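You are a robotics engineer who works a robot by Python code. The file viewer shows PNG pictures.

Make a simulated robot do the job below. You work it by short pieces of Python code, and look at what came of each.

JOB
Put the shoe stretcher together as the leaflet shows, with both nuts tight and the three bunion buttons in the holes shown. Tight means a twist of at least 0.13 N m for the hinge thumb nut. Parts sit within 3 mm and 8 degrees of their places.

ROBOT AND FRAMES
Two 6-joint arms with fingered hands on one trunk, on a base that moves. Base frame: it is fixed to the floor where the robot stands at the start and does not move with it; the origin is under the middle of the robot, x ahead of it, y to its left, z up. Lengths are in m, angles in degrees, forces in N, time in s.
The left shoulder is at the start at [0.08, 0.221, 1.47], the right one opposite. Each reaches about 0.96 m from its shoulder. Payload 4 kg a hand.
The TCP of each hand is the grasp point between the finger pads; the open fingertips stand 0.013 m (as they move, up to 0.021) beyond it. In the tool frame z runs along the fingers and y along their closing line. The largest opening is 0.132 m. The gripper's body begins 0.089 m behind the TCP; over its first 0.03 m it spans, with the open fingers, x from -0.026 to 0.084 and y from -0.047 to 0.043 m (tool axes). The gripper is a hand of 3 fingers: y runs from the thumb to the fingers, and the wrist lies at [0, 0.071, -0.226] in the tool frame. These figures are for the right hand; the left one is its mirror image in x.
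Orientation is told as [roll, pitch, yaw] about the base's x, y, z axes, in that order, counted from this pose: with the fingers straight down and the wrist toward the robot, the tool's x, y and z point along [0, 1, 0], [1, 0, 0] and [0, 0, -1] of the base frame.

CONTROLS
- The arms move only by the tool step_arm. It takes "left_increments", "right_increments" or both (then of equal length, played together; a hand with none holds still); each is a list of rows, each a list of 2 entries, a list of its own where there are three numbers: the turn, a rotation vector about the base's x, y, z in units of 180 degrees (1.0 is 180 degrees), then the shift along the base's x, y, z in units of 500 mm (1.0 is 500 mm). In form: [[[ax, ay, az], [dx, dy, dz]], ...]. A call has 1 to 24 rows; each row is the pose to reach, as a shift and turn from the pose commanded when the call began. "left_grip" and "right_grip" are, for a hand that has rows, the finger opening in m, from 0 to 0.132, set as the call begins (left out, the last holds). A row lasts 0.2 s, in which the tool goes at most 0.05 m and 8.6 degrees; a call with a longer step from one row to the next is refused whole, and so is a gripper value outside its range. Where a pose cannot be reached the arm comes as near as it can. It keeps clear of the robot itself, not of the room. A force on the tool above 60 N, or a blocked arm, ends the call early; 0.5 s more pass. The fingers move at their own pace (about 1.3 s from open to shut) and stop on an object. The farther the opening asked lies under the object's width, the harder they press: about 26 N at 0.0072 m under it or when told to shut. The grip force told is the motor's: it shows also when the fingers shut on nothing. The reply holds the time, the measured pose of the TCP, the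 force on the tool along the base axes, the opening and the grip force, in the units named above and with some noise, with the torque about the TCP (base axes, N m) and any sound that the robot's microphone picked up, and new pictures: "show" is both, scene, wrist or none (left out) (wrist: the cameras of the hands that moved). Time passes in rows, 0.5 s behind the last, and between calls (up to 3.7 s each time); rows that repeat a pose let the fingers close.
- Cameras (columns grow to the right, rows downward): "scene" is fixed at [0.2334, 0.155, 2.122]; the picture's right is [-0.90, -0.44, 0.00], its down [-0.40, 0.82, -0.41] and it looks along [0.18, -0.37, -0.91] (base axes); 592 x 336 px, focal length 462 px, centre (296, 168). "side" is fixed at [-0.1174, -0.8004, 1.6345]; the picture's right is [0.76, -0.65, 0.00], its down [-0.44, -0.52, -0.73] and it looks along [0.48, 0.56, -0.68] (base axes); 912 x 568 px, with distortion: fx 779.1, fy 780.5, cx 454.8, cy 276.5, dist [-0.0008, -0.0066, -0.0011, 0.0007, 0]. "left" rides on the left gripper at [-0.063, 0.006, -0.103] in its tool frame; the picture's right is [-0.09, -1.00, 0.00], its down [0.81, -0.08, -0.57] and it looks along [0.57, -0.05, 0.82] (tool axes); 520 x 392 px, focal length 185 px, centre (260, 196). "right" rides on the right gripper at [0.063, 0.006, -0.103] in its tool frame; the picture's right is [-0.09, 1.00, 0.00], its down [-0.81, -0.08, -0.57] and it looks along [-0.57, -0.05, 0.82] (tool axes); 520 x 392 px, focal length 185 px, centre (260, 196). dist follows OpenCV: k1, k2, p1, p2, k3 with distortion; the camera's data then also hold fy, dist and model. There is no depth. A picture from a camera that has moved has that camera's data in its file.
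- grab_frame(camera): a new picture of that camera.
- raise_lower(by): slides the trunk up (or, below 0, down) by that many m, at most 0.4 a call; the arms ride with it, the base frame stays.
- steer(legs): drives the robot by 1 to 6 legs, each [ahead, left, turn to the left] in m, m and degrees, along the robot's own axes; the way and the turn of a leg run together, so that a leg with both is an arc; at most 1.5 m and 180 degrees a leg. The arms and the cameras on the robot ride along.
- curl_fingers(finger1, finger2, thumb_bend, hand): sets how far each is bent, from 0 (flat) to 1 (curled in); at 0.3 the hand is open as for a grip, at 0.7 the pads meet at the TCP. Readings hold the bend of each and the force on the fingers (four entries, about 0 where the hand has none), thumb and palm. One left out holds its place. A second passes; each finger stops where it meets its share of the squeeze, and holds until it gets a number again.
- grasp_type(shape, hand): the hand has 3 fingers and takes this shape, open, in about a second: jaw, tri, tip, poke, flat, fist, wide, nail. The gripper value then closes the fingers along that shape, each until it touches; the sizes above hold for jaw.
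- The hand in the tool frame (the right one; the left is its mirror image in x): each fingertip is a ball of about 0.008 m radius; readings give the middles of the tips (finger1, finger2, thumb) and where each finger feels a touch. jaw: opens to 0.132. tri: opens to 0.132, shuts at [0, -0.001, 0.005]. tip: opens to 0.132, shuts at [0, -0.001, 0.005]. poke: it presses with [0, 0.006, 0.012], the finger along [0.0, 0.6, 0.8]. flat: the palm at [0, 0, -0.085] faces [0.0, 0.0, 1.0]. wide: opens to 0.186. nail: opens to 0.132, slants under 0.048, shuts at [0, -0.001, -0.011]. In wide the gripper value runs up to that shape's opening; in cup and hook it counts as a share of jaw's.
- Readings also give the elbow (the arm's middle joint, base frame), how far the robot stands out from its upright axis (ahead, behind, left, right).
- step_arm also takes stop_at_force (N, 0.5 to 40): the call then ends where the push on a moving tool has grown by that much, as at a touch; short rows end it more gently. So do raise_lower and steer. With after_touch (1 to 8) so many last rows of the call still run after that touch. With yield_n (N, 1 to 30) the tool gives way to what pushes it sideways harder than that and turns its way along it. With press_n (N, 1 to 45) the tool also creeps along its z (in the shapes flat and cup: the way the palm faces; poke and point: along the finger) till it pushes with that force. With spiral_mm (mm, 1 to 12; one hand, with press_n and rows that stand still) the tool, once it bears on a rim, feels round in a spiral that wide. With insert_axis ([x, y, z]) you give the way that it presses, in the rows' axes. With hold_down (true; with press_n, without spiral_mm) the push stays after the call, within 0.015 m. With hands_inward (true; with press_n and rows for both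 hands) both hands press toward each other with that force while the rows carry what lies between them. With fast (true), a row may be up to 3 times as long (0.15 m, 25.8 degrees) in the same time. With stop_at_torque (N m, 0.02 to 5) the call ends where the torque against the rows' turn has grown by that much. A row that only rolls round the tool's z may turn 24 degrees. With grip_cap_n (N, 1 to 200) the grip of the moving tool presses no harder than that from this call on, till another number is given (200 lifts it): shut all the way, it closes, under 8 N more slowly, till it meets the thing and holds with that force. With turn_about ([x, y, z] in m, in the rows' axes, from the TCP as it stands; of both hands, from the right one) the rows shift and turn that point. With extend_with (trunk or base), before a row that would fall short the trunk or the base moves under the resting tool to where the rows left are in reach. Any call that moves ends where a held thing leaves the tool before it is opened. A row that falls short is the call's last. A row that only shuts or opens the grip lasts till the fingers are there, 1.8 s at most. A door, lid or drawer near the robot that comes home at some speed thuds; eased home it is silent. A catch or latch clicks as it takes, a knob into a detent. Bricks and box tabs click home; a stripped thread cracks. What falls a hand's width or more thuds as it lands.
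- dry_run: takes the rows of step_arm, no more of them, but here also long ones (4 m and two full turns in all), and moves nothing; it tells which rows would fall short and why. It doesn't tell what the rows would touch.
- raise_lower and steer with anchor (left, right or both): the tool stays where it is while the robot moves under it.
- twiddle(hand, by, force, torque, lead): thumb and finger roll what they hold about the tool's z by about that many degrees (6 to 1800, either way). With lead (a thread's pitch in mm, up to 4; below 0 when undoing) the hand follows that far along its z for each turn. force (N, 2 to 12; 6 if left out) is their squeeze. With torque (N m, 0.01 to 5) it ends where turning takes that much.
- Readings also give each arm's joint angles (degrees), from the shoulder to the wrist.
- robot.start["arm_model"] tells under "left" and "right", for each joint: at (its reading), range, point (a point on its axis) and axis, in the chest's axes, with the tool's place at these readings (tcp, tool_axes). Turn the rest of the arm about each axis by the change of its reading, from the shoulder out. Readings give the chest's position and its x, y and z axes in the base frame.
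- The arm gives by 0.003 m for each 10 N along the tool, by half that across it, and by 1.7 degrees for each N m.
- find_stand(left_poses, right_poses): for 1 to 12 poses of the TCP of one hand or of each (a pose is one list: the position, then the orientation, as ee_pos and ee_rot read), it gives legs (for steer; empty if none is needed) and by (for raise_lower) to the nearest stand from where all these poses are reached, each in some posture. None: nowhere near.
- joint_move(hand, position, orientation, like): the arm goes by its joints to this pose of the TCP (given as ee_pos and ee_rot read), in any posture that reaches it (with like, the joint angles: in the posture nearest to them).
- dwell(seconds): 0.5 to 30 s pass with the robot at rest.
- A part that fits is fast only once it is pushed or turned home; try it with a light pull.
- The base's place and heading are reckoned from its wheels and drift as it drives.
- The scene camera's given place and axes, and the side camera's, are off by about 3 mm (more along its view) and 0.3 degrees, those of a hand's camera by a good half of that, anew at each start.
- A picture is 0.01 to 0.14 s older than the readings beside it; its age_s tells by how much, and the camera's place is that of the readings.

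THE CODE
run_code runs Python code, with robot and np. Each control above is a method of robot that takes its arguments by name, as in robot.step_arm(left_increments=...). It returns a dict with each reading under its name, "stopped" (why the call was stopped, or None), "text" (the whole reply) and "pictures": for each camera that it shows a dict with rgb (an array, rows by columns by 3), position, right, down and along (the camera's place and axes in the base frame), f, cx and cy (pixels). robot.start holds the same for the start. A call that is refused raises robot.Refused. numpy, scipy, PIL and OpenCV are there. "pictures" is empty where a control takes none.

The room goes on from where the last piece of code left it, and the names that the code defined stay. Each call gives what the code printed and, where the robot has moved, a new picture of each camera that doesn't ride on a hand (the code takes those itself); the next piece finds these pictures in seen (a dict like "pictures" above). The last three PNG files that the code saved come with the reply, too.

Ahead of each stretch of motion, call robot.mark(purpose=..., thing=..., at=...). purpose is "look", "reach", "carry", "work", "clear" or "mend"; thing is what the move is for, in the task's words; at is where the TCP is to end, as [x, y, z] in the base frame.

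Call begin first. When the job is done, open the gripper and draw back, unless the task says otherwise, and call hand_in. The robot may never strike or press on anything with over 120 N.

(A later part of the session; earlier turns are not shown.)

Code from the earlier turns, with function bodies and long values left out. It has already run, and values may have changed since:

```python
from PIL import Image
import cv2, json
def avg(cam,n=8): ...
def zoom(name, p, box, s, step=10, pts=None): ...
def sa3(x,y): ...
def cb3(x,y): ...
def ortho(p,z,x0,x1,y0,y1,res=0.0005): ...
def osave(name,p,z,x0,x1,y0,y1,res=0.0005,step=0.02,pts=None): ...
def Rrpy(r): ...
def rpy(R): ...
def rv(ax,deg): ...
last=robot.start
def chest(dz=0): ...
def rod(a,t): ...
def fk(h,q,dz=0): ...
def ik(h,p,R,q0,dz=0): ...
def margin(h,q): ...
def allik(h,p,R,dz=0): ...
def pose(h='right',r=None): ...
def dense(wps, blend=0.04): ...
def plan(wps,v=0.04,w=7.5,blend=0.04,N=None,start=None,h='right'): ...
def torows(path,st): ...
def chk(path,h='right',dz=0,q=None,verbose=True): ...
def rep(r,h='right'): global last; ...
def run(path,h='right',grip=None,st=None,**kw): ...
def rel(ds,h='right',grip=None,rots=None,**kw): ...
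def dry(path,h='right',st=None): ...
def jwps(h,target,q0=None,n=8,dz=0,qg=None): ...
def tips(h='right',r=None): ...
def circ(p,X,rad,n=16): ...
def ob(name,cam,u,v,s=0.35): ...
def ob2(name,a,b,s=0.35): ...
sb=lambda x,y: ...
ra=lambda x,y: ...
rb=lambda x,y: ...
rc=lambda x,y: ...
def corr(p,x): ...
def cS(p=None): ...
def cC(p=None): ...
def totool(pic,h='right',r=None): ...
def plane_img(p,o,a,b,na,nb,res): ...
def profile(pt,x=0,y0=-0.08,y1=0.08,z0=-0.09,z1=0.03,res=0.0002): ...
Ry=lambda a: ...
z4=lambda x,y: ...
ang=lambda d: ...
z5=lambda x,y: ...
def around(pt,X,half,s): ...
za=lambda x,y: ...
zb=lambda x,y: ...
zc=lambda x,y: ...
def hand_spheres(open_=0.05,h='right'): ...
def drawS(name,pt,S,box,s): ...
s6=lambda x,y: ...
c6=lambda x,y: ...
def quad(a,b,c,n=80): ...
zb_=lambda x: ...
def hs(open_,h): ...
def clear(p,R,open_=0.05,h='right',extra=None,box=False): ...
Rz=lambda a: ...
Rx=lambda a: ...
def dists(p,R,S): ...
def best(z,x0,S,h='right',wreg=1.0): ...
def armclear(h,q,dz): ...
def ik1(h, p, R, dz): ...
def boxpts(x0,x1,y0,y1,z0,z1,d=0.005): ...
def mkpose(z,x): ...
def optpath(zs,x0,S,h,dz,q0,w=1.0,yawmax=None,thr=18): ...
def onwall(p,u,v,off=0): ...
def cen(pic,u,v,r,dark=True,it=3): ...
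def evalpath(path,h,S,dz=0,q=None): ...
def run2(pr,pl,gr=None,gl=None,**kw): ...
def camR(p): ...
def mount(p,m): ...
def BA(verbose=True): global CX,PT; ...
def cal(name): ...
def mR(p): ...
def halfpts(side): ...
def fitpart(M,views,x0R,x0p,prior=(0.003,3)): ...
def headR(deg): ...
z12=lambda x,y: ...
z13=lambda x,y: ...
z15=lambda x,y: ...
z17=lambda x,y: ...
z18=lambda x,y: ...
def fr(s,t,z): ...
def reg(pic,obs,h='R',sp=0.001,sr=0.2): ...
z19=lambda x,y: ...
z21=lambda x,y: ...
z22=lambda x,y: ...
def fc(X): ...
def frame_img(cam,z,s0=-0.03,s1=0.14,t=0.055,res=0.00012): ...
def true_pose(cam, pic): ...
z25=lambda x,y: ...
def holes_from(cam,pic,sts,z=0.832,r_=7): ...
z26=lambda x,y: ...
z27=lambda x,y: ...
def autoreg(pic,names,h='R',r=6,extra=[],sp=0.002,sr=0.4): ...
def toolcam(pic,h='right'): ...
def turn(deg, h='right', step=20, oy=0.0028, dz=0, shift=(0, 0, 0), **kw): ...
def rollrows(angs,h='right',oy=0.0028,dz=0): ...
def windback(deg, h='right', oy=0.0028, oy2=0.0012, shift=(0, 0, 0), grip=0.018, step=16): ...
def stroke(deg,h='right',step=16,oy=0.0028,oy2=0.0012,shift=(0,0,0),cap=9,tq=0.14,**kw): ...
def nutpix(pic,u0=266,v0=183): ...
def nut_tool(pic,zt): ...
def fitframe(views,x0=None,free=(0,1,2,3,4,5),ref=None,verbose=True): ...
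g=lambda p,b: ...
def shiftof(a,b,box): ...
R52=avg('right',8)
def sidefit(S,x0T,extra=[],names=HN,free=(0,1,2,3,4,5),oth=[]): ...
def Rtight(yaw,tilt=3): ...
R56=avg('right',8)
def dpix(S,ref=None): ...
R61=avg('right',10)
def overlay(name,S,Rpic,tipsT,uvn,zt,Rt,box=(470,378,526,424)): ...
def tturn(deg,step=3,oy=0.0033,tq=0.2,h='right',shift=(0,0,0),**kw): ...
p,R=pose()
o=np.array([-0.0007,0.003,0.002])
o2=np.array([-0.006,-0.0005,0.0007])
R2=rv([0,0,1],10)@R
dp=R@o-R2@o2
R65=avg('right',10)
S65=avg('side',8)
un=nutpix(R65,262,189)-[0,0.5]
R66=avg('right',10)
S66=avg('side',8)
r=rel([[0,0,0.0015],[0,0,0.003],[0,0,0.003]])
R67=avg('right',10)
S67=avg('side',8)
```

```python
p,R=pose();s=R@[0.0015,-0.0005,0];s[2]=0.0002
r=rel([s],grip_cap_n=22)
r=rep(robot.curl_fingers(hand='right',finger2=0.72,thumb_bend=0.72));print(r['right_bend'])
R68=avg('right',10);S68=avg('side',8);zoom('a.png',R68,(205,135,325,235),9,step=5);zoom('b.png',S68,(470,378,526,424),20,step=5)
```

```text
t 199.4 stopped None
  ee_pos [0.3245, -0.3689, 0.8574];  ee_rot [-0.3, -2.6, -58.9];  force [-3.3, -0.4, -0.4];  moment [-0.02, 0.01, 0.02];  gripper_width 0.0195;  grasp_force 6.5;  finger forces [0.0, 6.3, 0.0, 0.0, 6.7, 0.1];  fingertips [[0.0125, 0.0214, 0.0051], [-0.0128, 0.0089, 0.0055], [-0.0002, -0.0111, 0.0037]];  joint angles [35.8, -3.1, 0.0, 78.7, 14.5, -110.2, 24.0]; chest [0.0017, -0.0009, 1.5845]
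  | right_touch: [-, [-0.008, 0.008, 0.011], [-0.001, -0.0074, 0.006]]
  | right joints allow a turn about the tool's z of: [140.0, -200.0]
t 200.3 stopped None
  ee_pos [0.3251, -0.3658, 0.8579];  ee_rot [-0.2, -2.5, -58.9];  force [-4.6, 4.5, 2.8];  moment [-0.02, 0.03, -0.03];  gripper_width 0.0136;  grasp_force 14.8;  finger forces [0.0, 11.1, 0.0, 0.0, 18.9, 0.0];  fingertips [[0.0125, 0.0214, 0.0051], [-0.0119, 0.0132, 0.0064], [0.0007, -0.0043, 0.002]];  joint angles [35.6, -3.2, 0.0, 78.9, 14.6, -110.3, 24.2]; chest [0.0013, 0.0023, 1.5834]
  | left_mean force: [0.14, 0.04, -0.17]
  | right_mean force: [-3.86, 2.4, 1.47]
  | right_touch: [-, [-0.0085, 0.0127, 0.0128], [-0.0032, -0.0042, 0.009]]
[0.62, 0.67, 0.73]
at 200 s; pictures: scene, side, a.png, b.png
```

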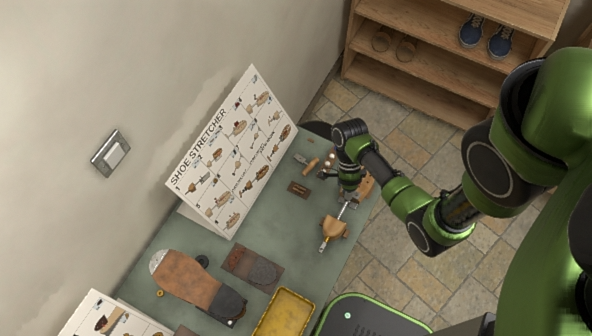

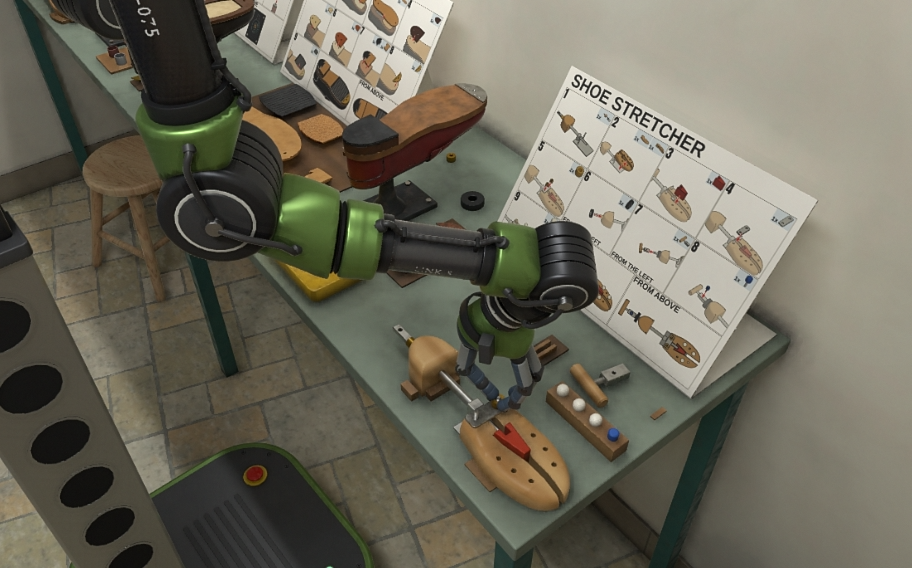

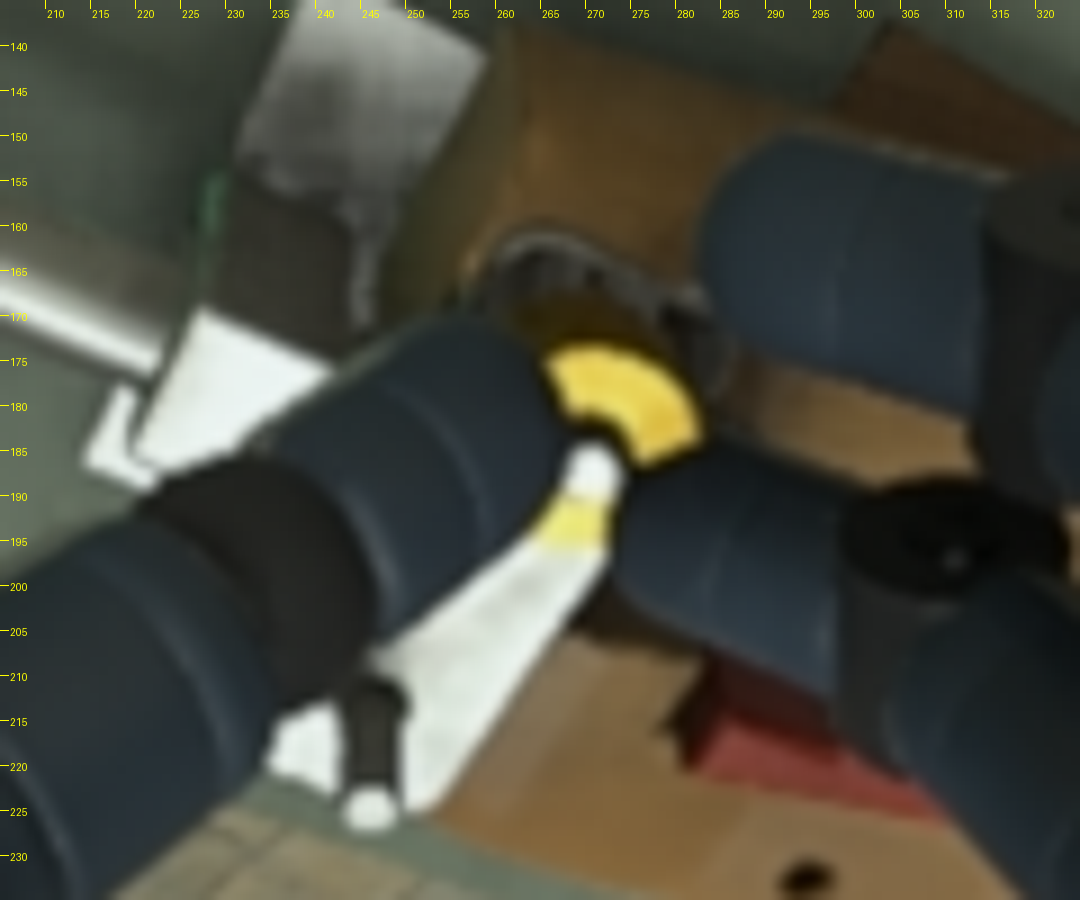

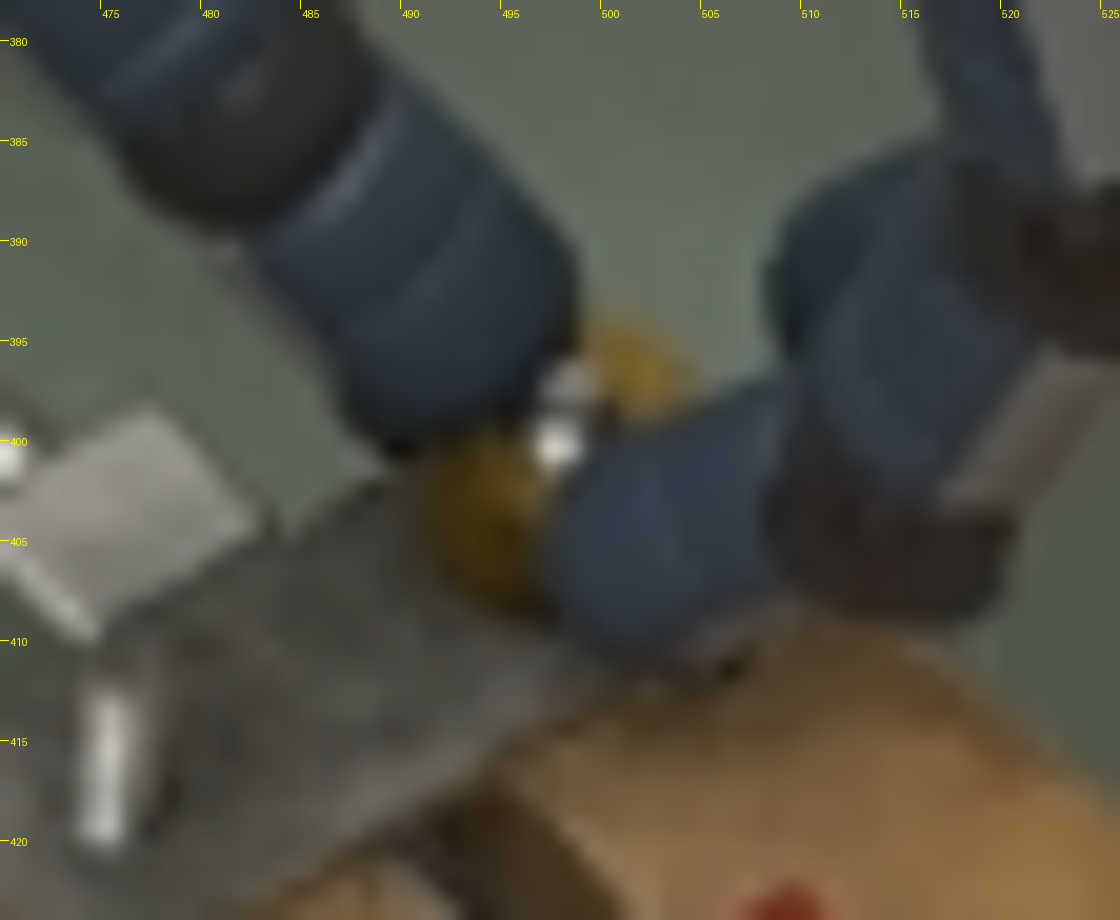

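```python
p,R=pose();s=np.array([-0.0024,0.0008,0]);ab=R@[-0.0035,0.005,0.008]
r=rel([s*0.5,s,s,s,s,s],rots=[[0,0,-a] for a in(0,1,4,7,10,13)],turn_about=ab.tolist(),stop_at_torque=0.22);print(r['right_bend'])
R69=avg('right',10);S69=avg('side',8);zoom('a.png',R69,(205,135,325,235),9,step=5);zoom('b.png',S69,(470,378,526,424),20,step=5);dpix(S69)
```

```text
t 202.0 stopped None
  ee_pos [0.3246, -0.3658, 0.8576];  ee_rot [-0.3, -2.4, -72.0];  force [-2.5, 3.3, 3.3];  moment [-0.05, 0.01, -0.04];  gripper_width 0.0131;  grasp_force 14.3;  finger forces [0.0, 11.4, 0.1, 0.0, 17.0, 0.0];  fingertips [[0.0125, 0.0214, 0.0051], [-0.0119, 0.0132, 0.0064], [0.0007, -0.0043, 0.002]];  joint angles [37.8, -4.3, 0.0, 80.0, 20.9, -107.1, 34.7]; chest [0.0023, 0.0003, 1.5853]
  | right_touch: [-, [-0.0078, 0.0117, 0.0131], [-0.0039, -0.0034, 0.009]]
  | right joints allow a turn about the tool's z of: [130.0, -210.0]
[0.62, 0.66, 0.73]
hA1 [ 1.55 -0.08] hA2 [ 1.78 -0.04] hA3 [ 1.88 -0.08] hB1 [ 1.18 -0.26] hB2 [ 1.35 -0.19] hB3 [ 1.37 -0.05] tang [ 1.53 -0.65]
at 202 s; pictures: scene, side, a.png, b.png
```

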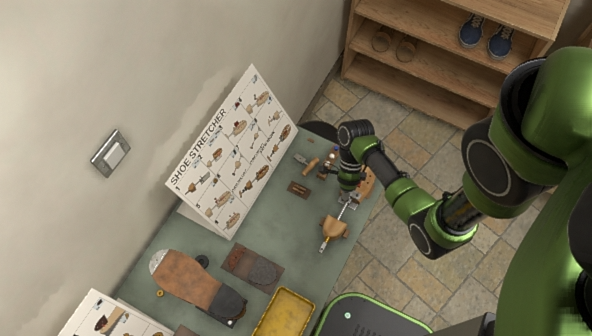

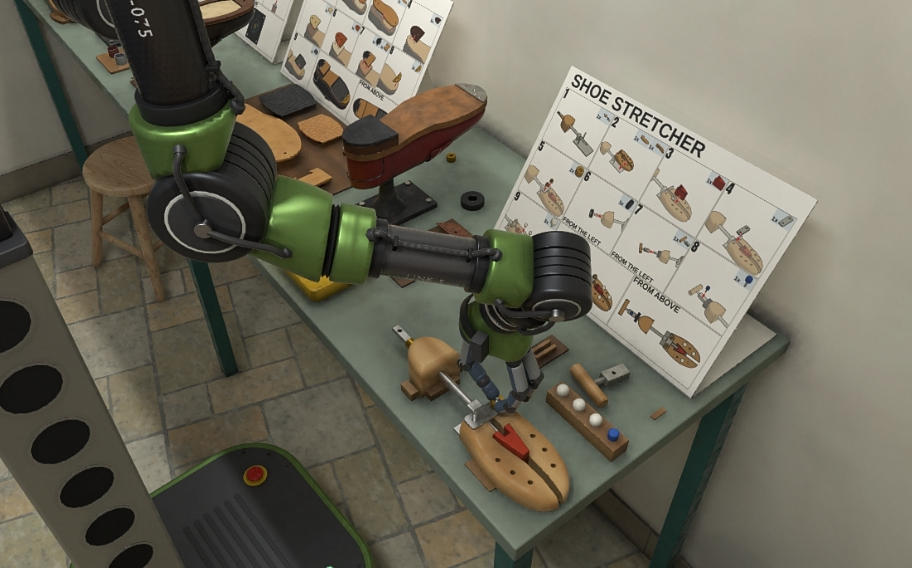

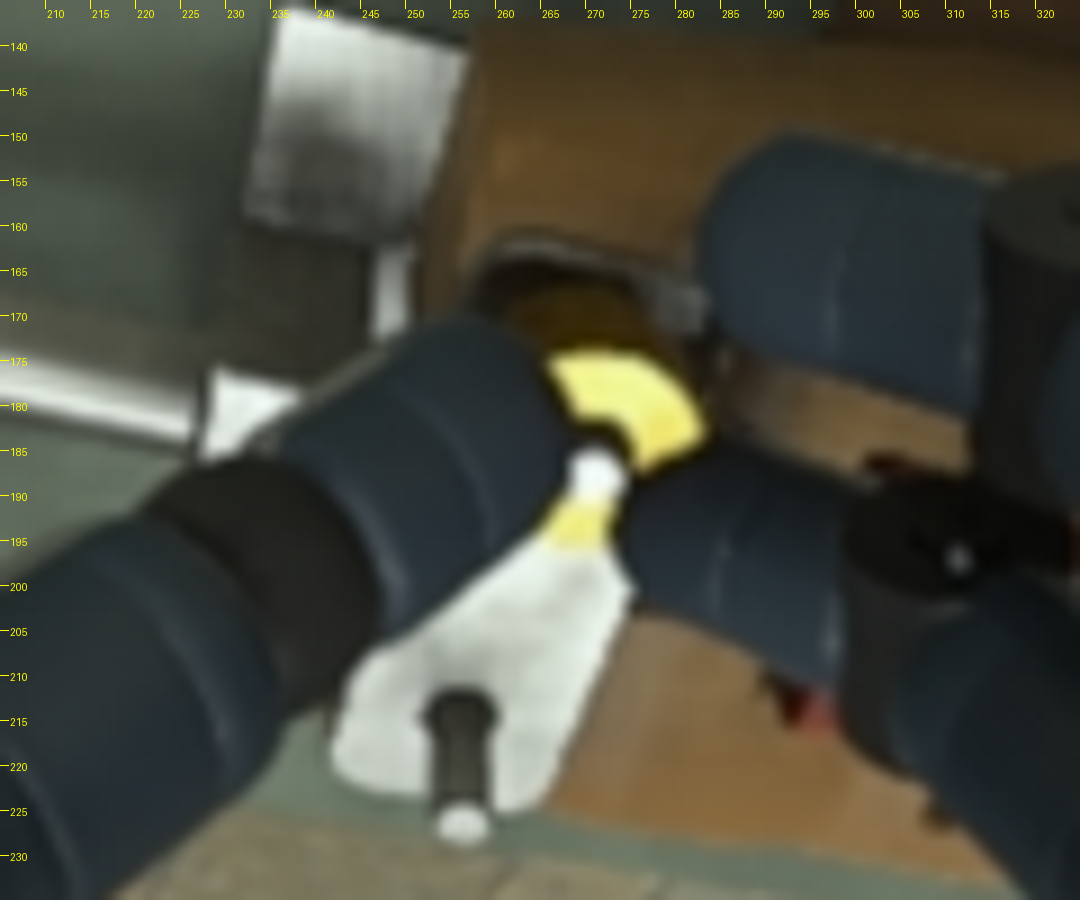

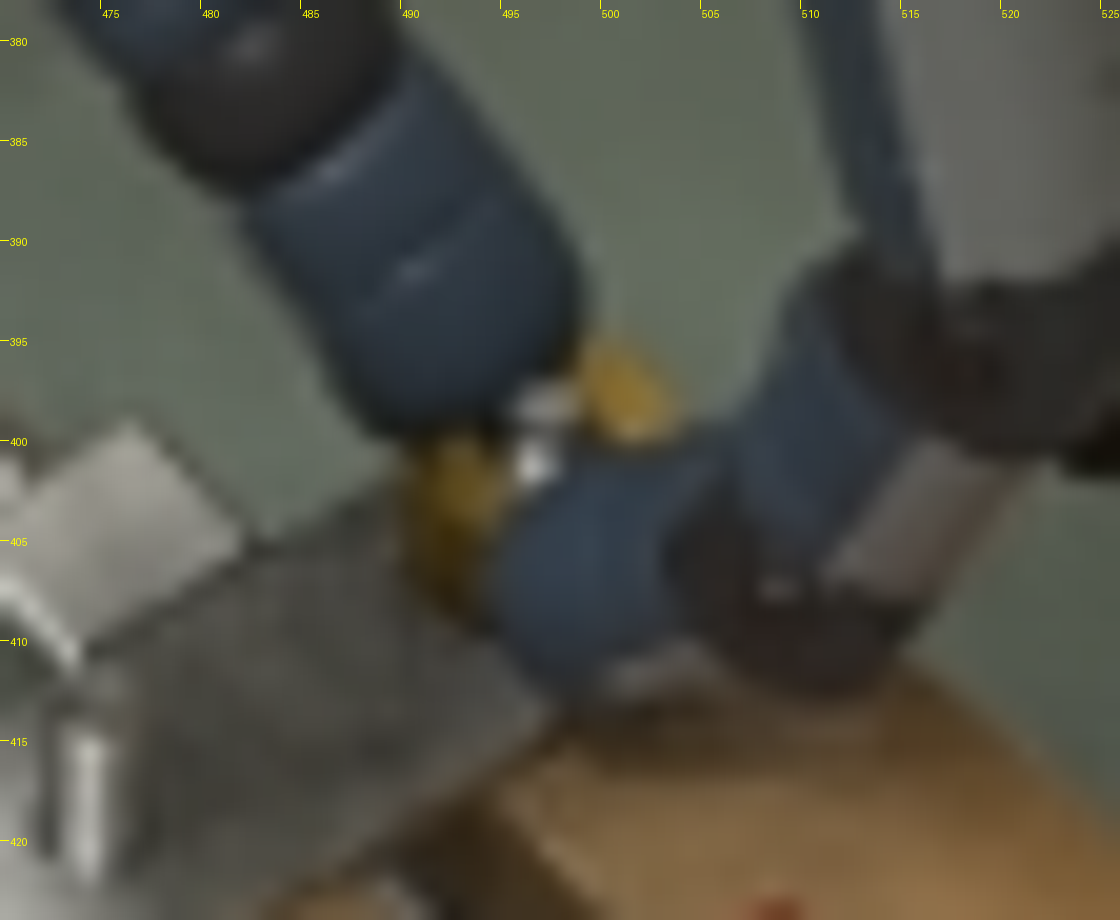

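```python
R69=avg('right',40)
def enh(pic,box,s=16,gam=0.5,ch=None):
    a=pic['rgb'][box[1]:box[3],box[0]:box[2]].astype(np.float32)
    a=cv2.resize(a,None,fx=s,fy=s,interpolation=cv2.INTER_CUBIC).clip(0,255)/255
    a=a**gam;b=cv2.GaussianBlur(a,(0,0),s*2.0);return (np.clip(a+1.8*(a-b),0,1)*255).astype(np.uint8)
Image.fromarray(np.hstack([enh(R68,(254,162,290,200)),enh(R69,(254,162,290,200))])).save('a.png')
Image.fromarray(np.hstack([enh(R52,(196,90,248,148),11),enh(R56,(202,82,254,140),11)])).save('b.png')
Image.fromarray(np.hstack([enh(R61,(248,158,284,196)),enh(R65,(244,166,280,204))])).save('c.png')
```

```text
at 202 s; pictures: a.png, b.png, c.png
```

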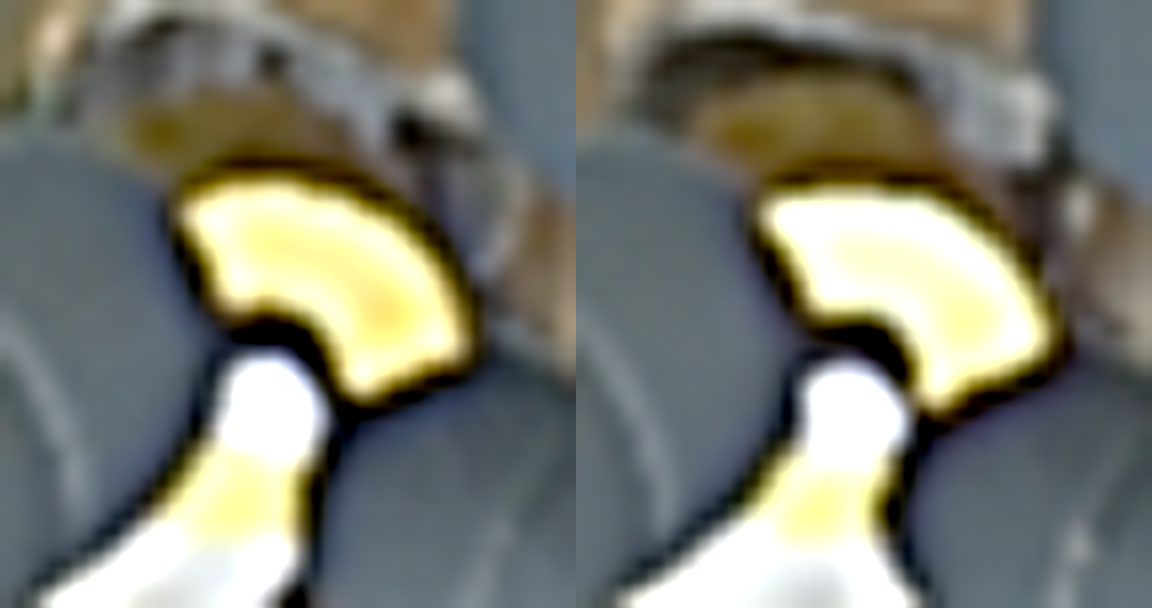

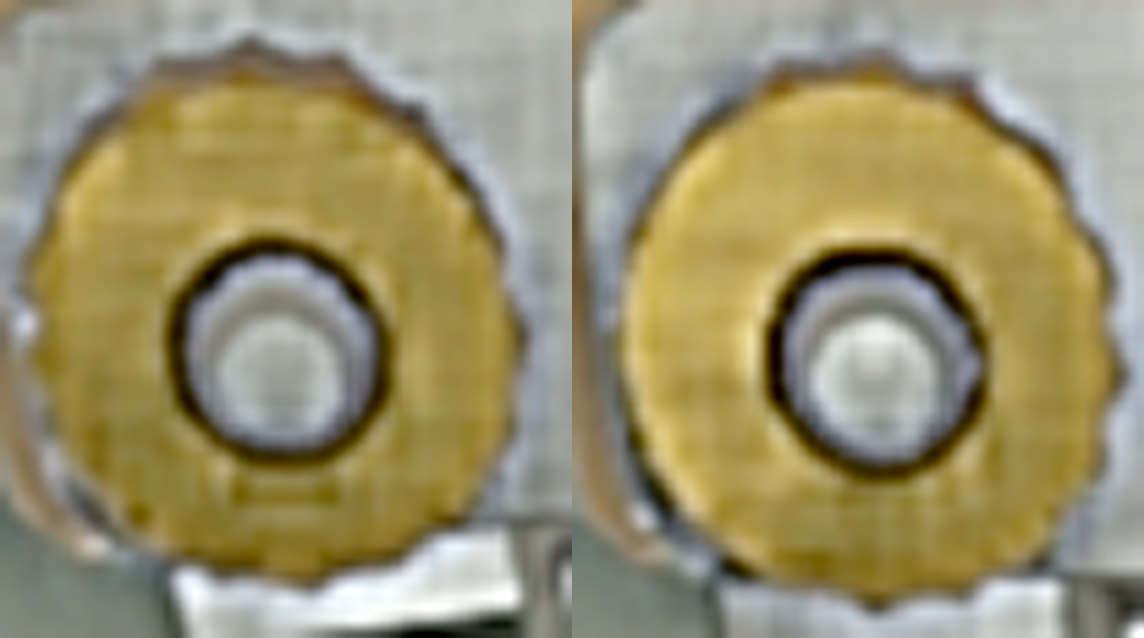

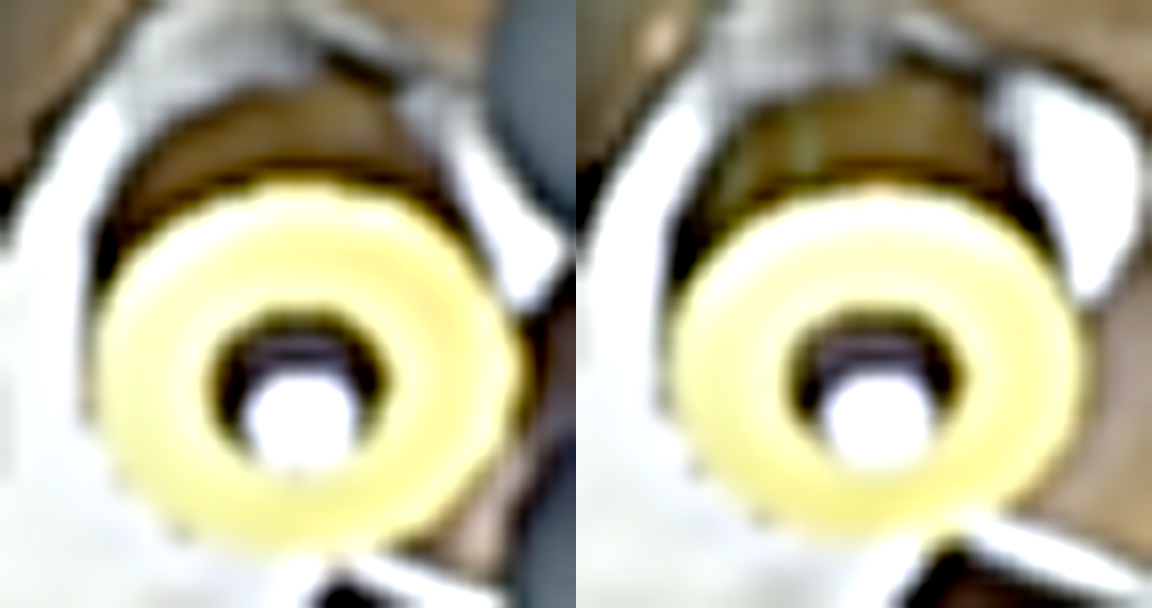

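```python
p,R=pose();s=np.array([-0.0004,0.0005,0.0007]);ab=R@[-0.0037,0.005,0.008]
r=rel([s]*5,rots=[[0,0,-a] for a in(8,16,24,32,40)],turn_about=ab.tolist(),stop_at_torque=0.16);print(r['right_bend'])
R70=avg('right',16);S70=avg('side',8);zoom('a.png',R70,(205,135,325,235),9,step=5);zoom('b.png',S70,(470,378,526,424),20,step=5);dpix(S70)
```

```text
t 203.5 stopped None
  ee_pos [0.3276, -0.3682, 0.8583];  ee_rot [-0.1, -2.7, -111.8];  force [-3.4, 3.7, 2.1];  moment [-0.02, 0.04, 0.03];  gripper_width 0.0125;  grasp_force 13.1;  finger forces [0.0, 11.8, 0.0, 0.0, 15.2, 0.0];  fingertips [[0.0125, 0.0214, 0.0051], [-0.0115, 0.0138, 0.0069], [0.0001, -0.004, 0.0022]];  joint angles [42.2, -8.7, 0.0, 84.4, 34.6, -90.5, 65.2]; chest [0.002, 0.0007, 1.5853]
  | right_touch: [-, [-0.0075, 0.0132, 0.0121], [-0.0038, -0.0026, 0.0096]]
  | right joints allow a turn about the tool's z of: [90.0, -260.0]
[0.62, 0.66, 0.73]
hA1 [ 1.57 -0.07] hA2 [ 1.53 -0.06] hA3 [ 1.57 -0.2 ] hB1 [ 0.86 -0.21] hB2 [ 1.32 -0.07] hB3 [ 1.26 -0.05] tang [ 1.71 -0.66]
at 203 s; pictures: scene, side, a.png, b.png
```

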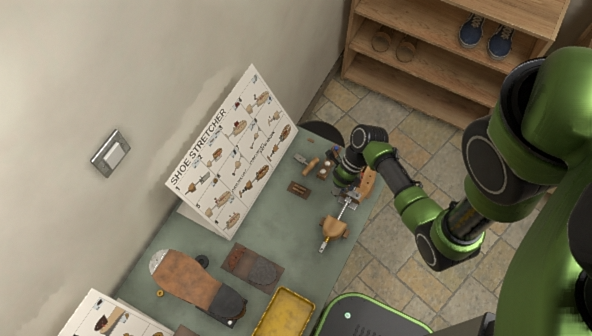

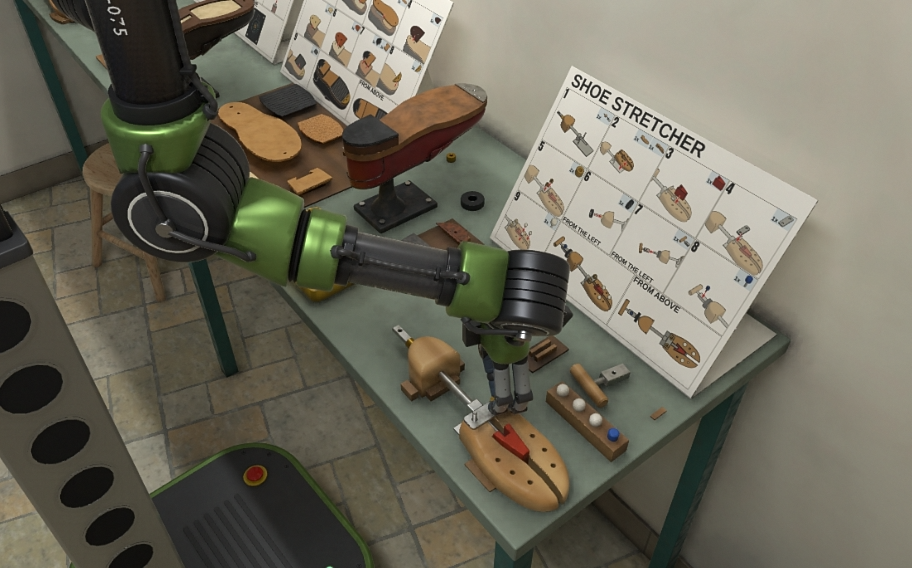

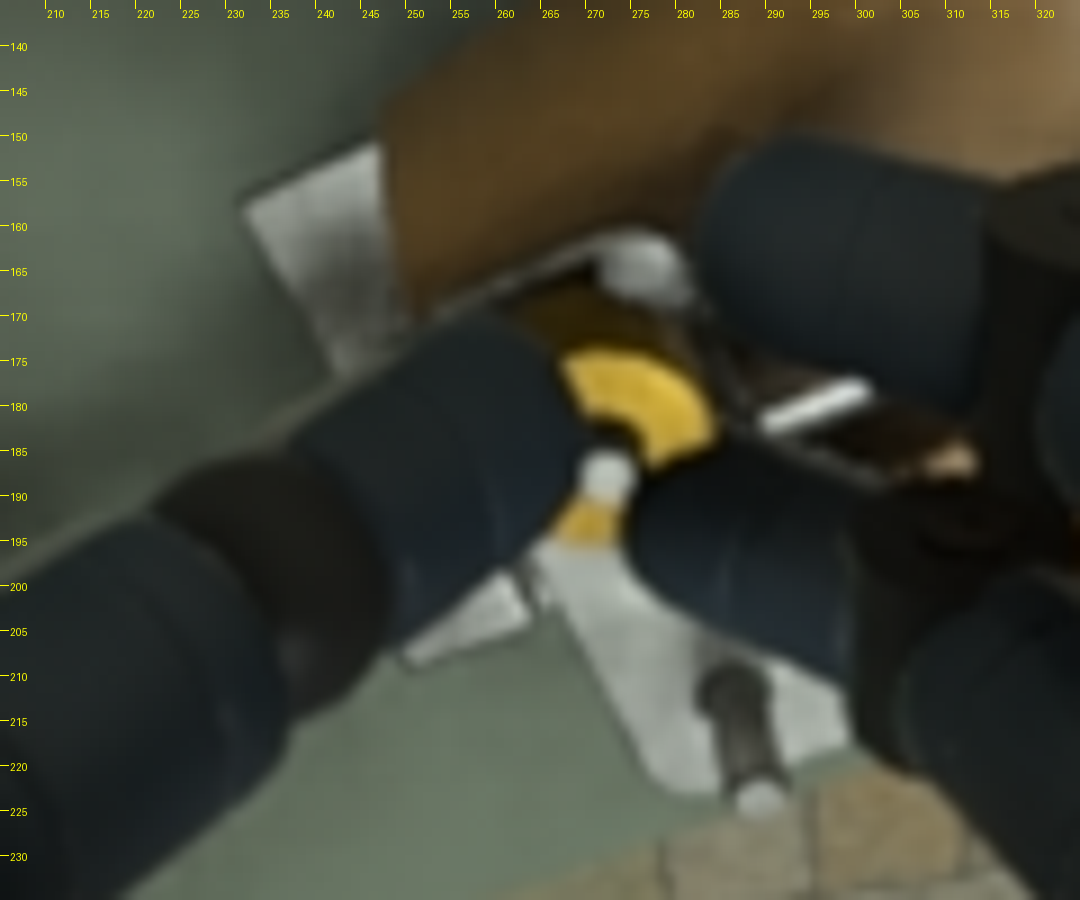

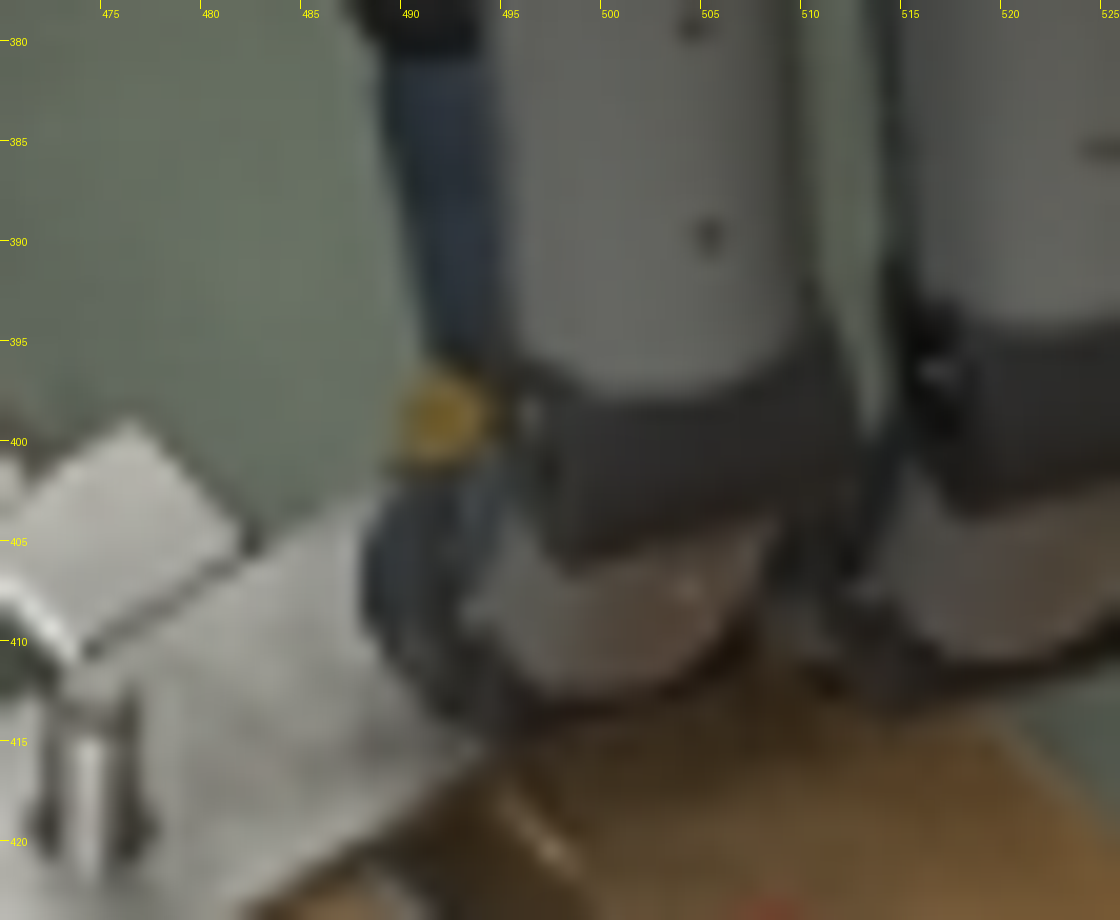

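```python
p,R=pose();o=np.array([-0.0046,0.0052,0.003]);R2=rv([0,0,1],52)@R;o2=np.array([0,0.0028,0.003])
dp=R@o-R2@o2;dp[2]=0.0008
ab=R@o
# open in place, then swing back about the nut and centre it between the three tips
s=dp-(R@o-R2@o)
a=[0,0,5,13,21,29,37,45,52];k=[0,0,0.2,0.4,0.6,0.8,1,1,1]
r=rel([s*kk+[0,0,0] for kk in k],rots=[[0,0,x_] for x_ in a],turn_about=ab.tolist(),grip=0.026)
R71=avg('right',24);S71=avg('side',12)
un=nutpix(R71,266,181)-[0,0.5];print(un)
overlay('b.png',S71,R71,last['right_fingertips'],un,0.0035,pose()[1])
u0,v0=int(un[0])-18,int(un[1])-23
Image.fromarray(np.hstack([enh(R61,(248,158,284,196)),enh(R71,(u0,v0,u0+36,v0+38))])).save('c.png');dpix(S71)
```

```text
t 205.7 stopped None
  ee_pos [0.3192, -0.3711, 0.8603];  ee_rot [0.3, -2.7, -60.0];  force [0.0, 0.2, -0.2];  moment [0.03, 0.0, -0.03];  gripper_width 0.0262;  grasp_force 0.2;  finger forces [0.0, 0.0, 0.1, 0.0, 0.0, 0.0];  fingertips [[0.0125, 0.0214, 0.0051], [-0.0122, 0.0218, 0.0047], [-0.0002, -0.0217, 0.0036]];  joint angles [37.0, -3.7, 0.0, 79.7, 14.8, -110.3, 23.7]; chest [0.0032, 0.0002, 1.5837]
  | right joints allow a turn about the tool's z of: [140.0, -200.0]
[263.6653 180.2952]
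[0.0004 0.0007 0.0035]
hA1 [ 1.33 -0.09] hA2 [ 1.4  -0.15] hA3 [ 1.47 -0.19] hB1 [ 0.96 -0.2 ] hB2 [ 1.23 -0.07] hB3 [ 1.27 -0.1 ] tang [ 1.67 -0.68]
at 206 s; pictures: scene, side, b.png, c.png
```

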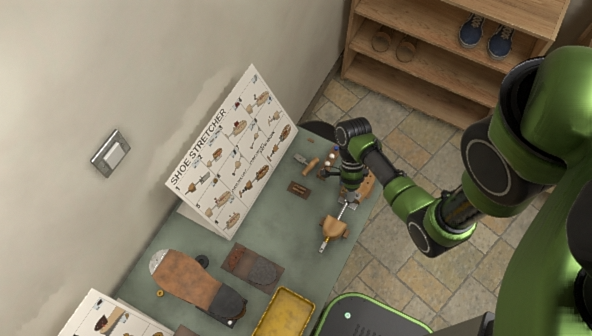

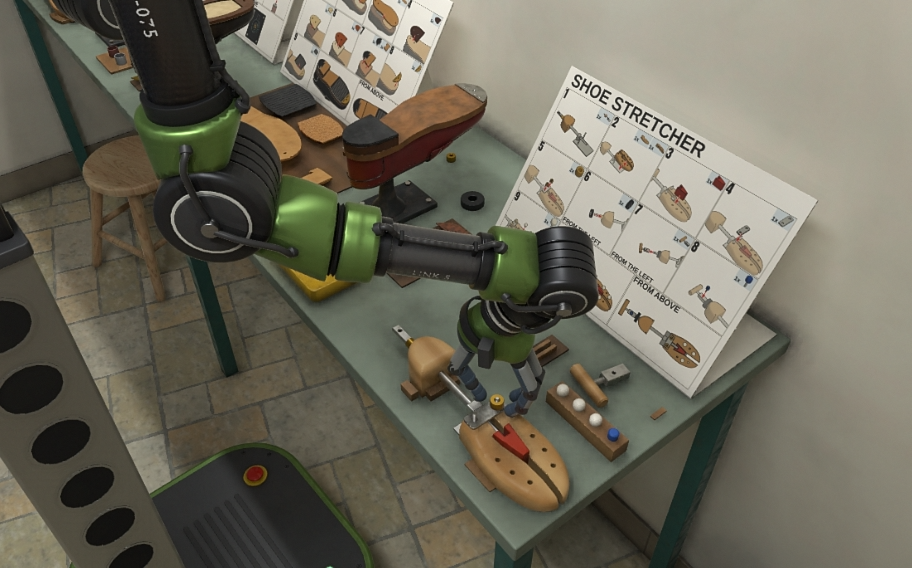

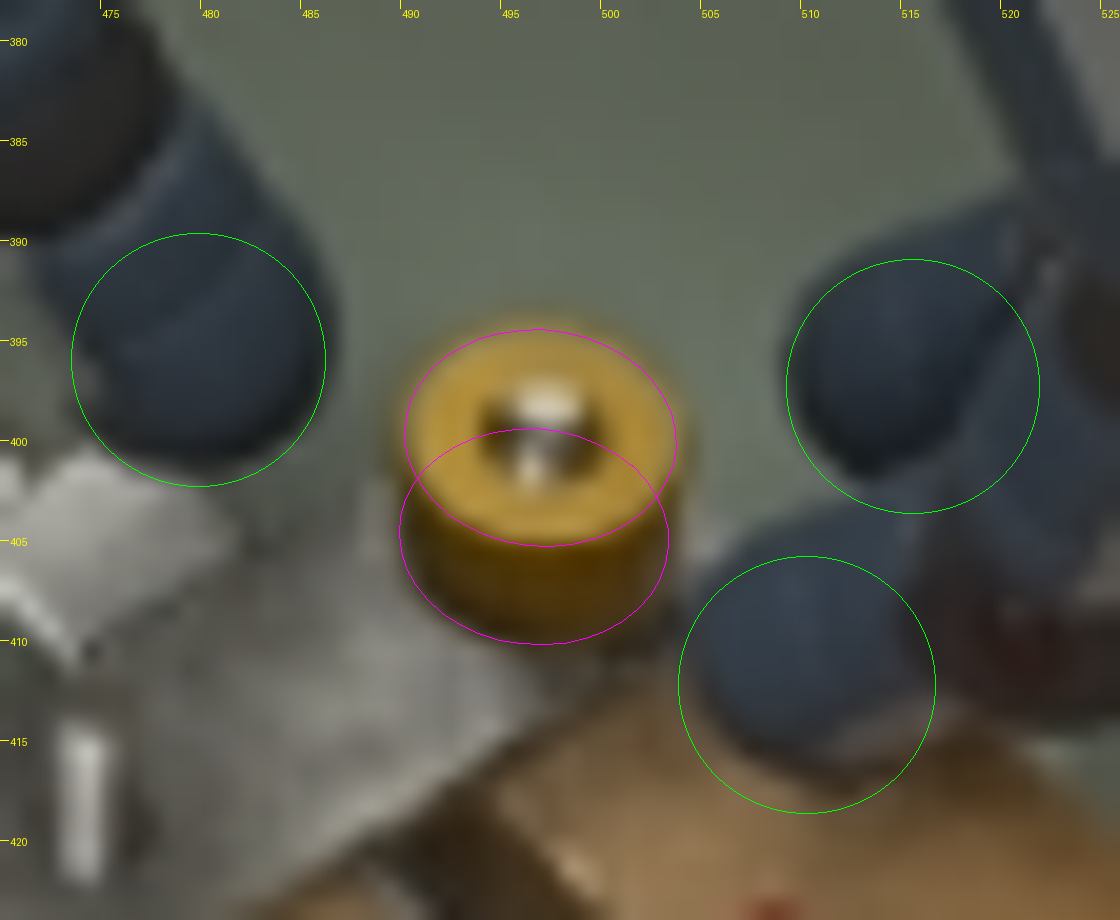

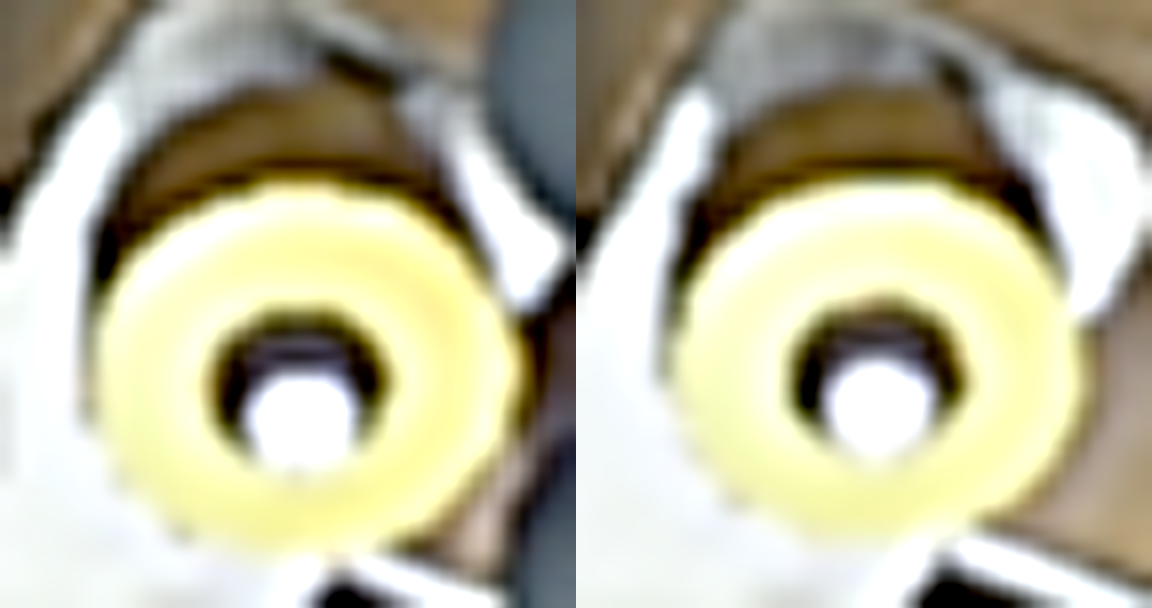

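```python
p,R=pose();s=R@[-0.0004,-0.0020,0];s[2]=-0.0014
r=rel([s*0.6,s],grip=0.020,grip_cap_n=11)
r=rel([[0,0,0]],grip=0.005);print(r['right_bend'])
def circ(r,h='right'):
    T_=np.array(r[h+'_fingertips'])[:,:2];A=2*(T_[1:]-T_[0]);b=(T_[1:]**2).sum(1)-(T_[0]**2).sum();c_=np.linalg.solve(A,b);return c_.round(4),round(float(np.linalg.norm(T_[0]-c_)),4)
print(circ(r))
R72=avg('right',10);S72=avg('side',8);zoom('a.png',R72,(205,135,325,235),9,step=5);zoom('b.png',S72,(470,378,526,424),20,step=5)
```

```text
t 206.6 stopped None
  ee_pos [0.3197, -0.3694, 0.8576];  ee_rot [0.3, -2.7, -60.0];  force [-0.1, 0.7, 0.8];  moment [-0.03, 0.0, -0.01];  gripper_width 0.0196;  grasp_force 0.1;  finger forces [0.0, 0.0, 0.0, 0.0, 0.0, 0.0];  fingertips [[0.0132, 0.0177, 0.005], [-0.0123, 0.0172, 0.0053], [-0.0001, -0.0185, 0.0036]];  joint angles [36.9, -4.0, 0.0, 79.8, 14.8, -110.1, 23.9]; chest [0.0031, 0.0001, 1.5837]
  | right joints allow a turn about the tool's z of: [140.0, -200.0]
t 207.7 stopped None
  ee_pos [0.3193, -0.3692, 0.8578];  ee_rot [0.1, -2.7, -60.1];  force [-0.8, 1.3, 1.7];  moment [0.0, -0.02, -0.02];  gripper_width 0.0104;  grasp_force 11.0;  finger forces [4.9, 3.2, 0.1, 0.0, 7.9, 0.1];  fingertips [[0.0121, 0.0119, 0.0043], [-0.0119, 0.01, 0.0045], [-0.0004, -0.0121, 0.0031]];  joint angles [36.9, -4.0, 0.0, 79.8, 14.8, -110.1, 23.9]; chest [0.0028, 0.0003, 1.5837]
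  | left_mean force: [0.04, 0.08, 0.16]
  | right_mean force: [-0.19, -0.01, 0.28]
  | right_touch: [[0.0081, 0.0077, 0.0057], [-0.0054, 0.0079, 0.0066], [0.0005, -0.0056, 0.0059]]
  | right joints allow a turn about the tool's z of: [140.0, -200.0]
[0.68, 0.69, 0.67]
(array([0.0008, 0.0025]), 0.0147)
at 208 s; pictures: scene, side, a.png, b.png
```

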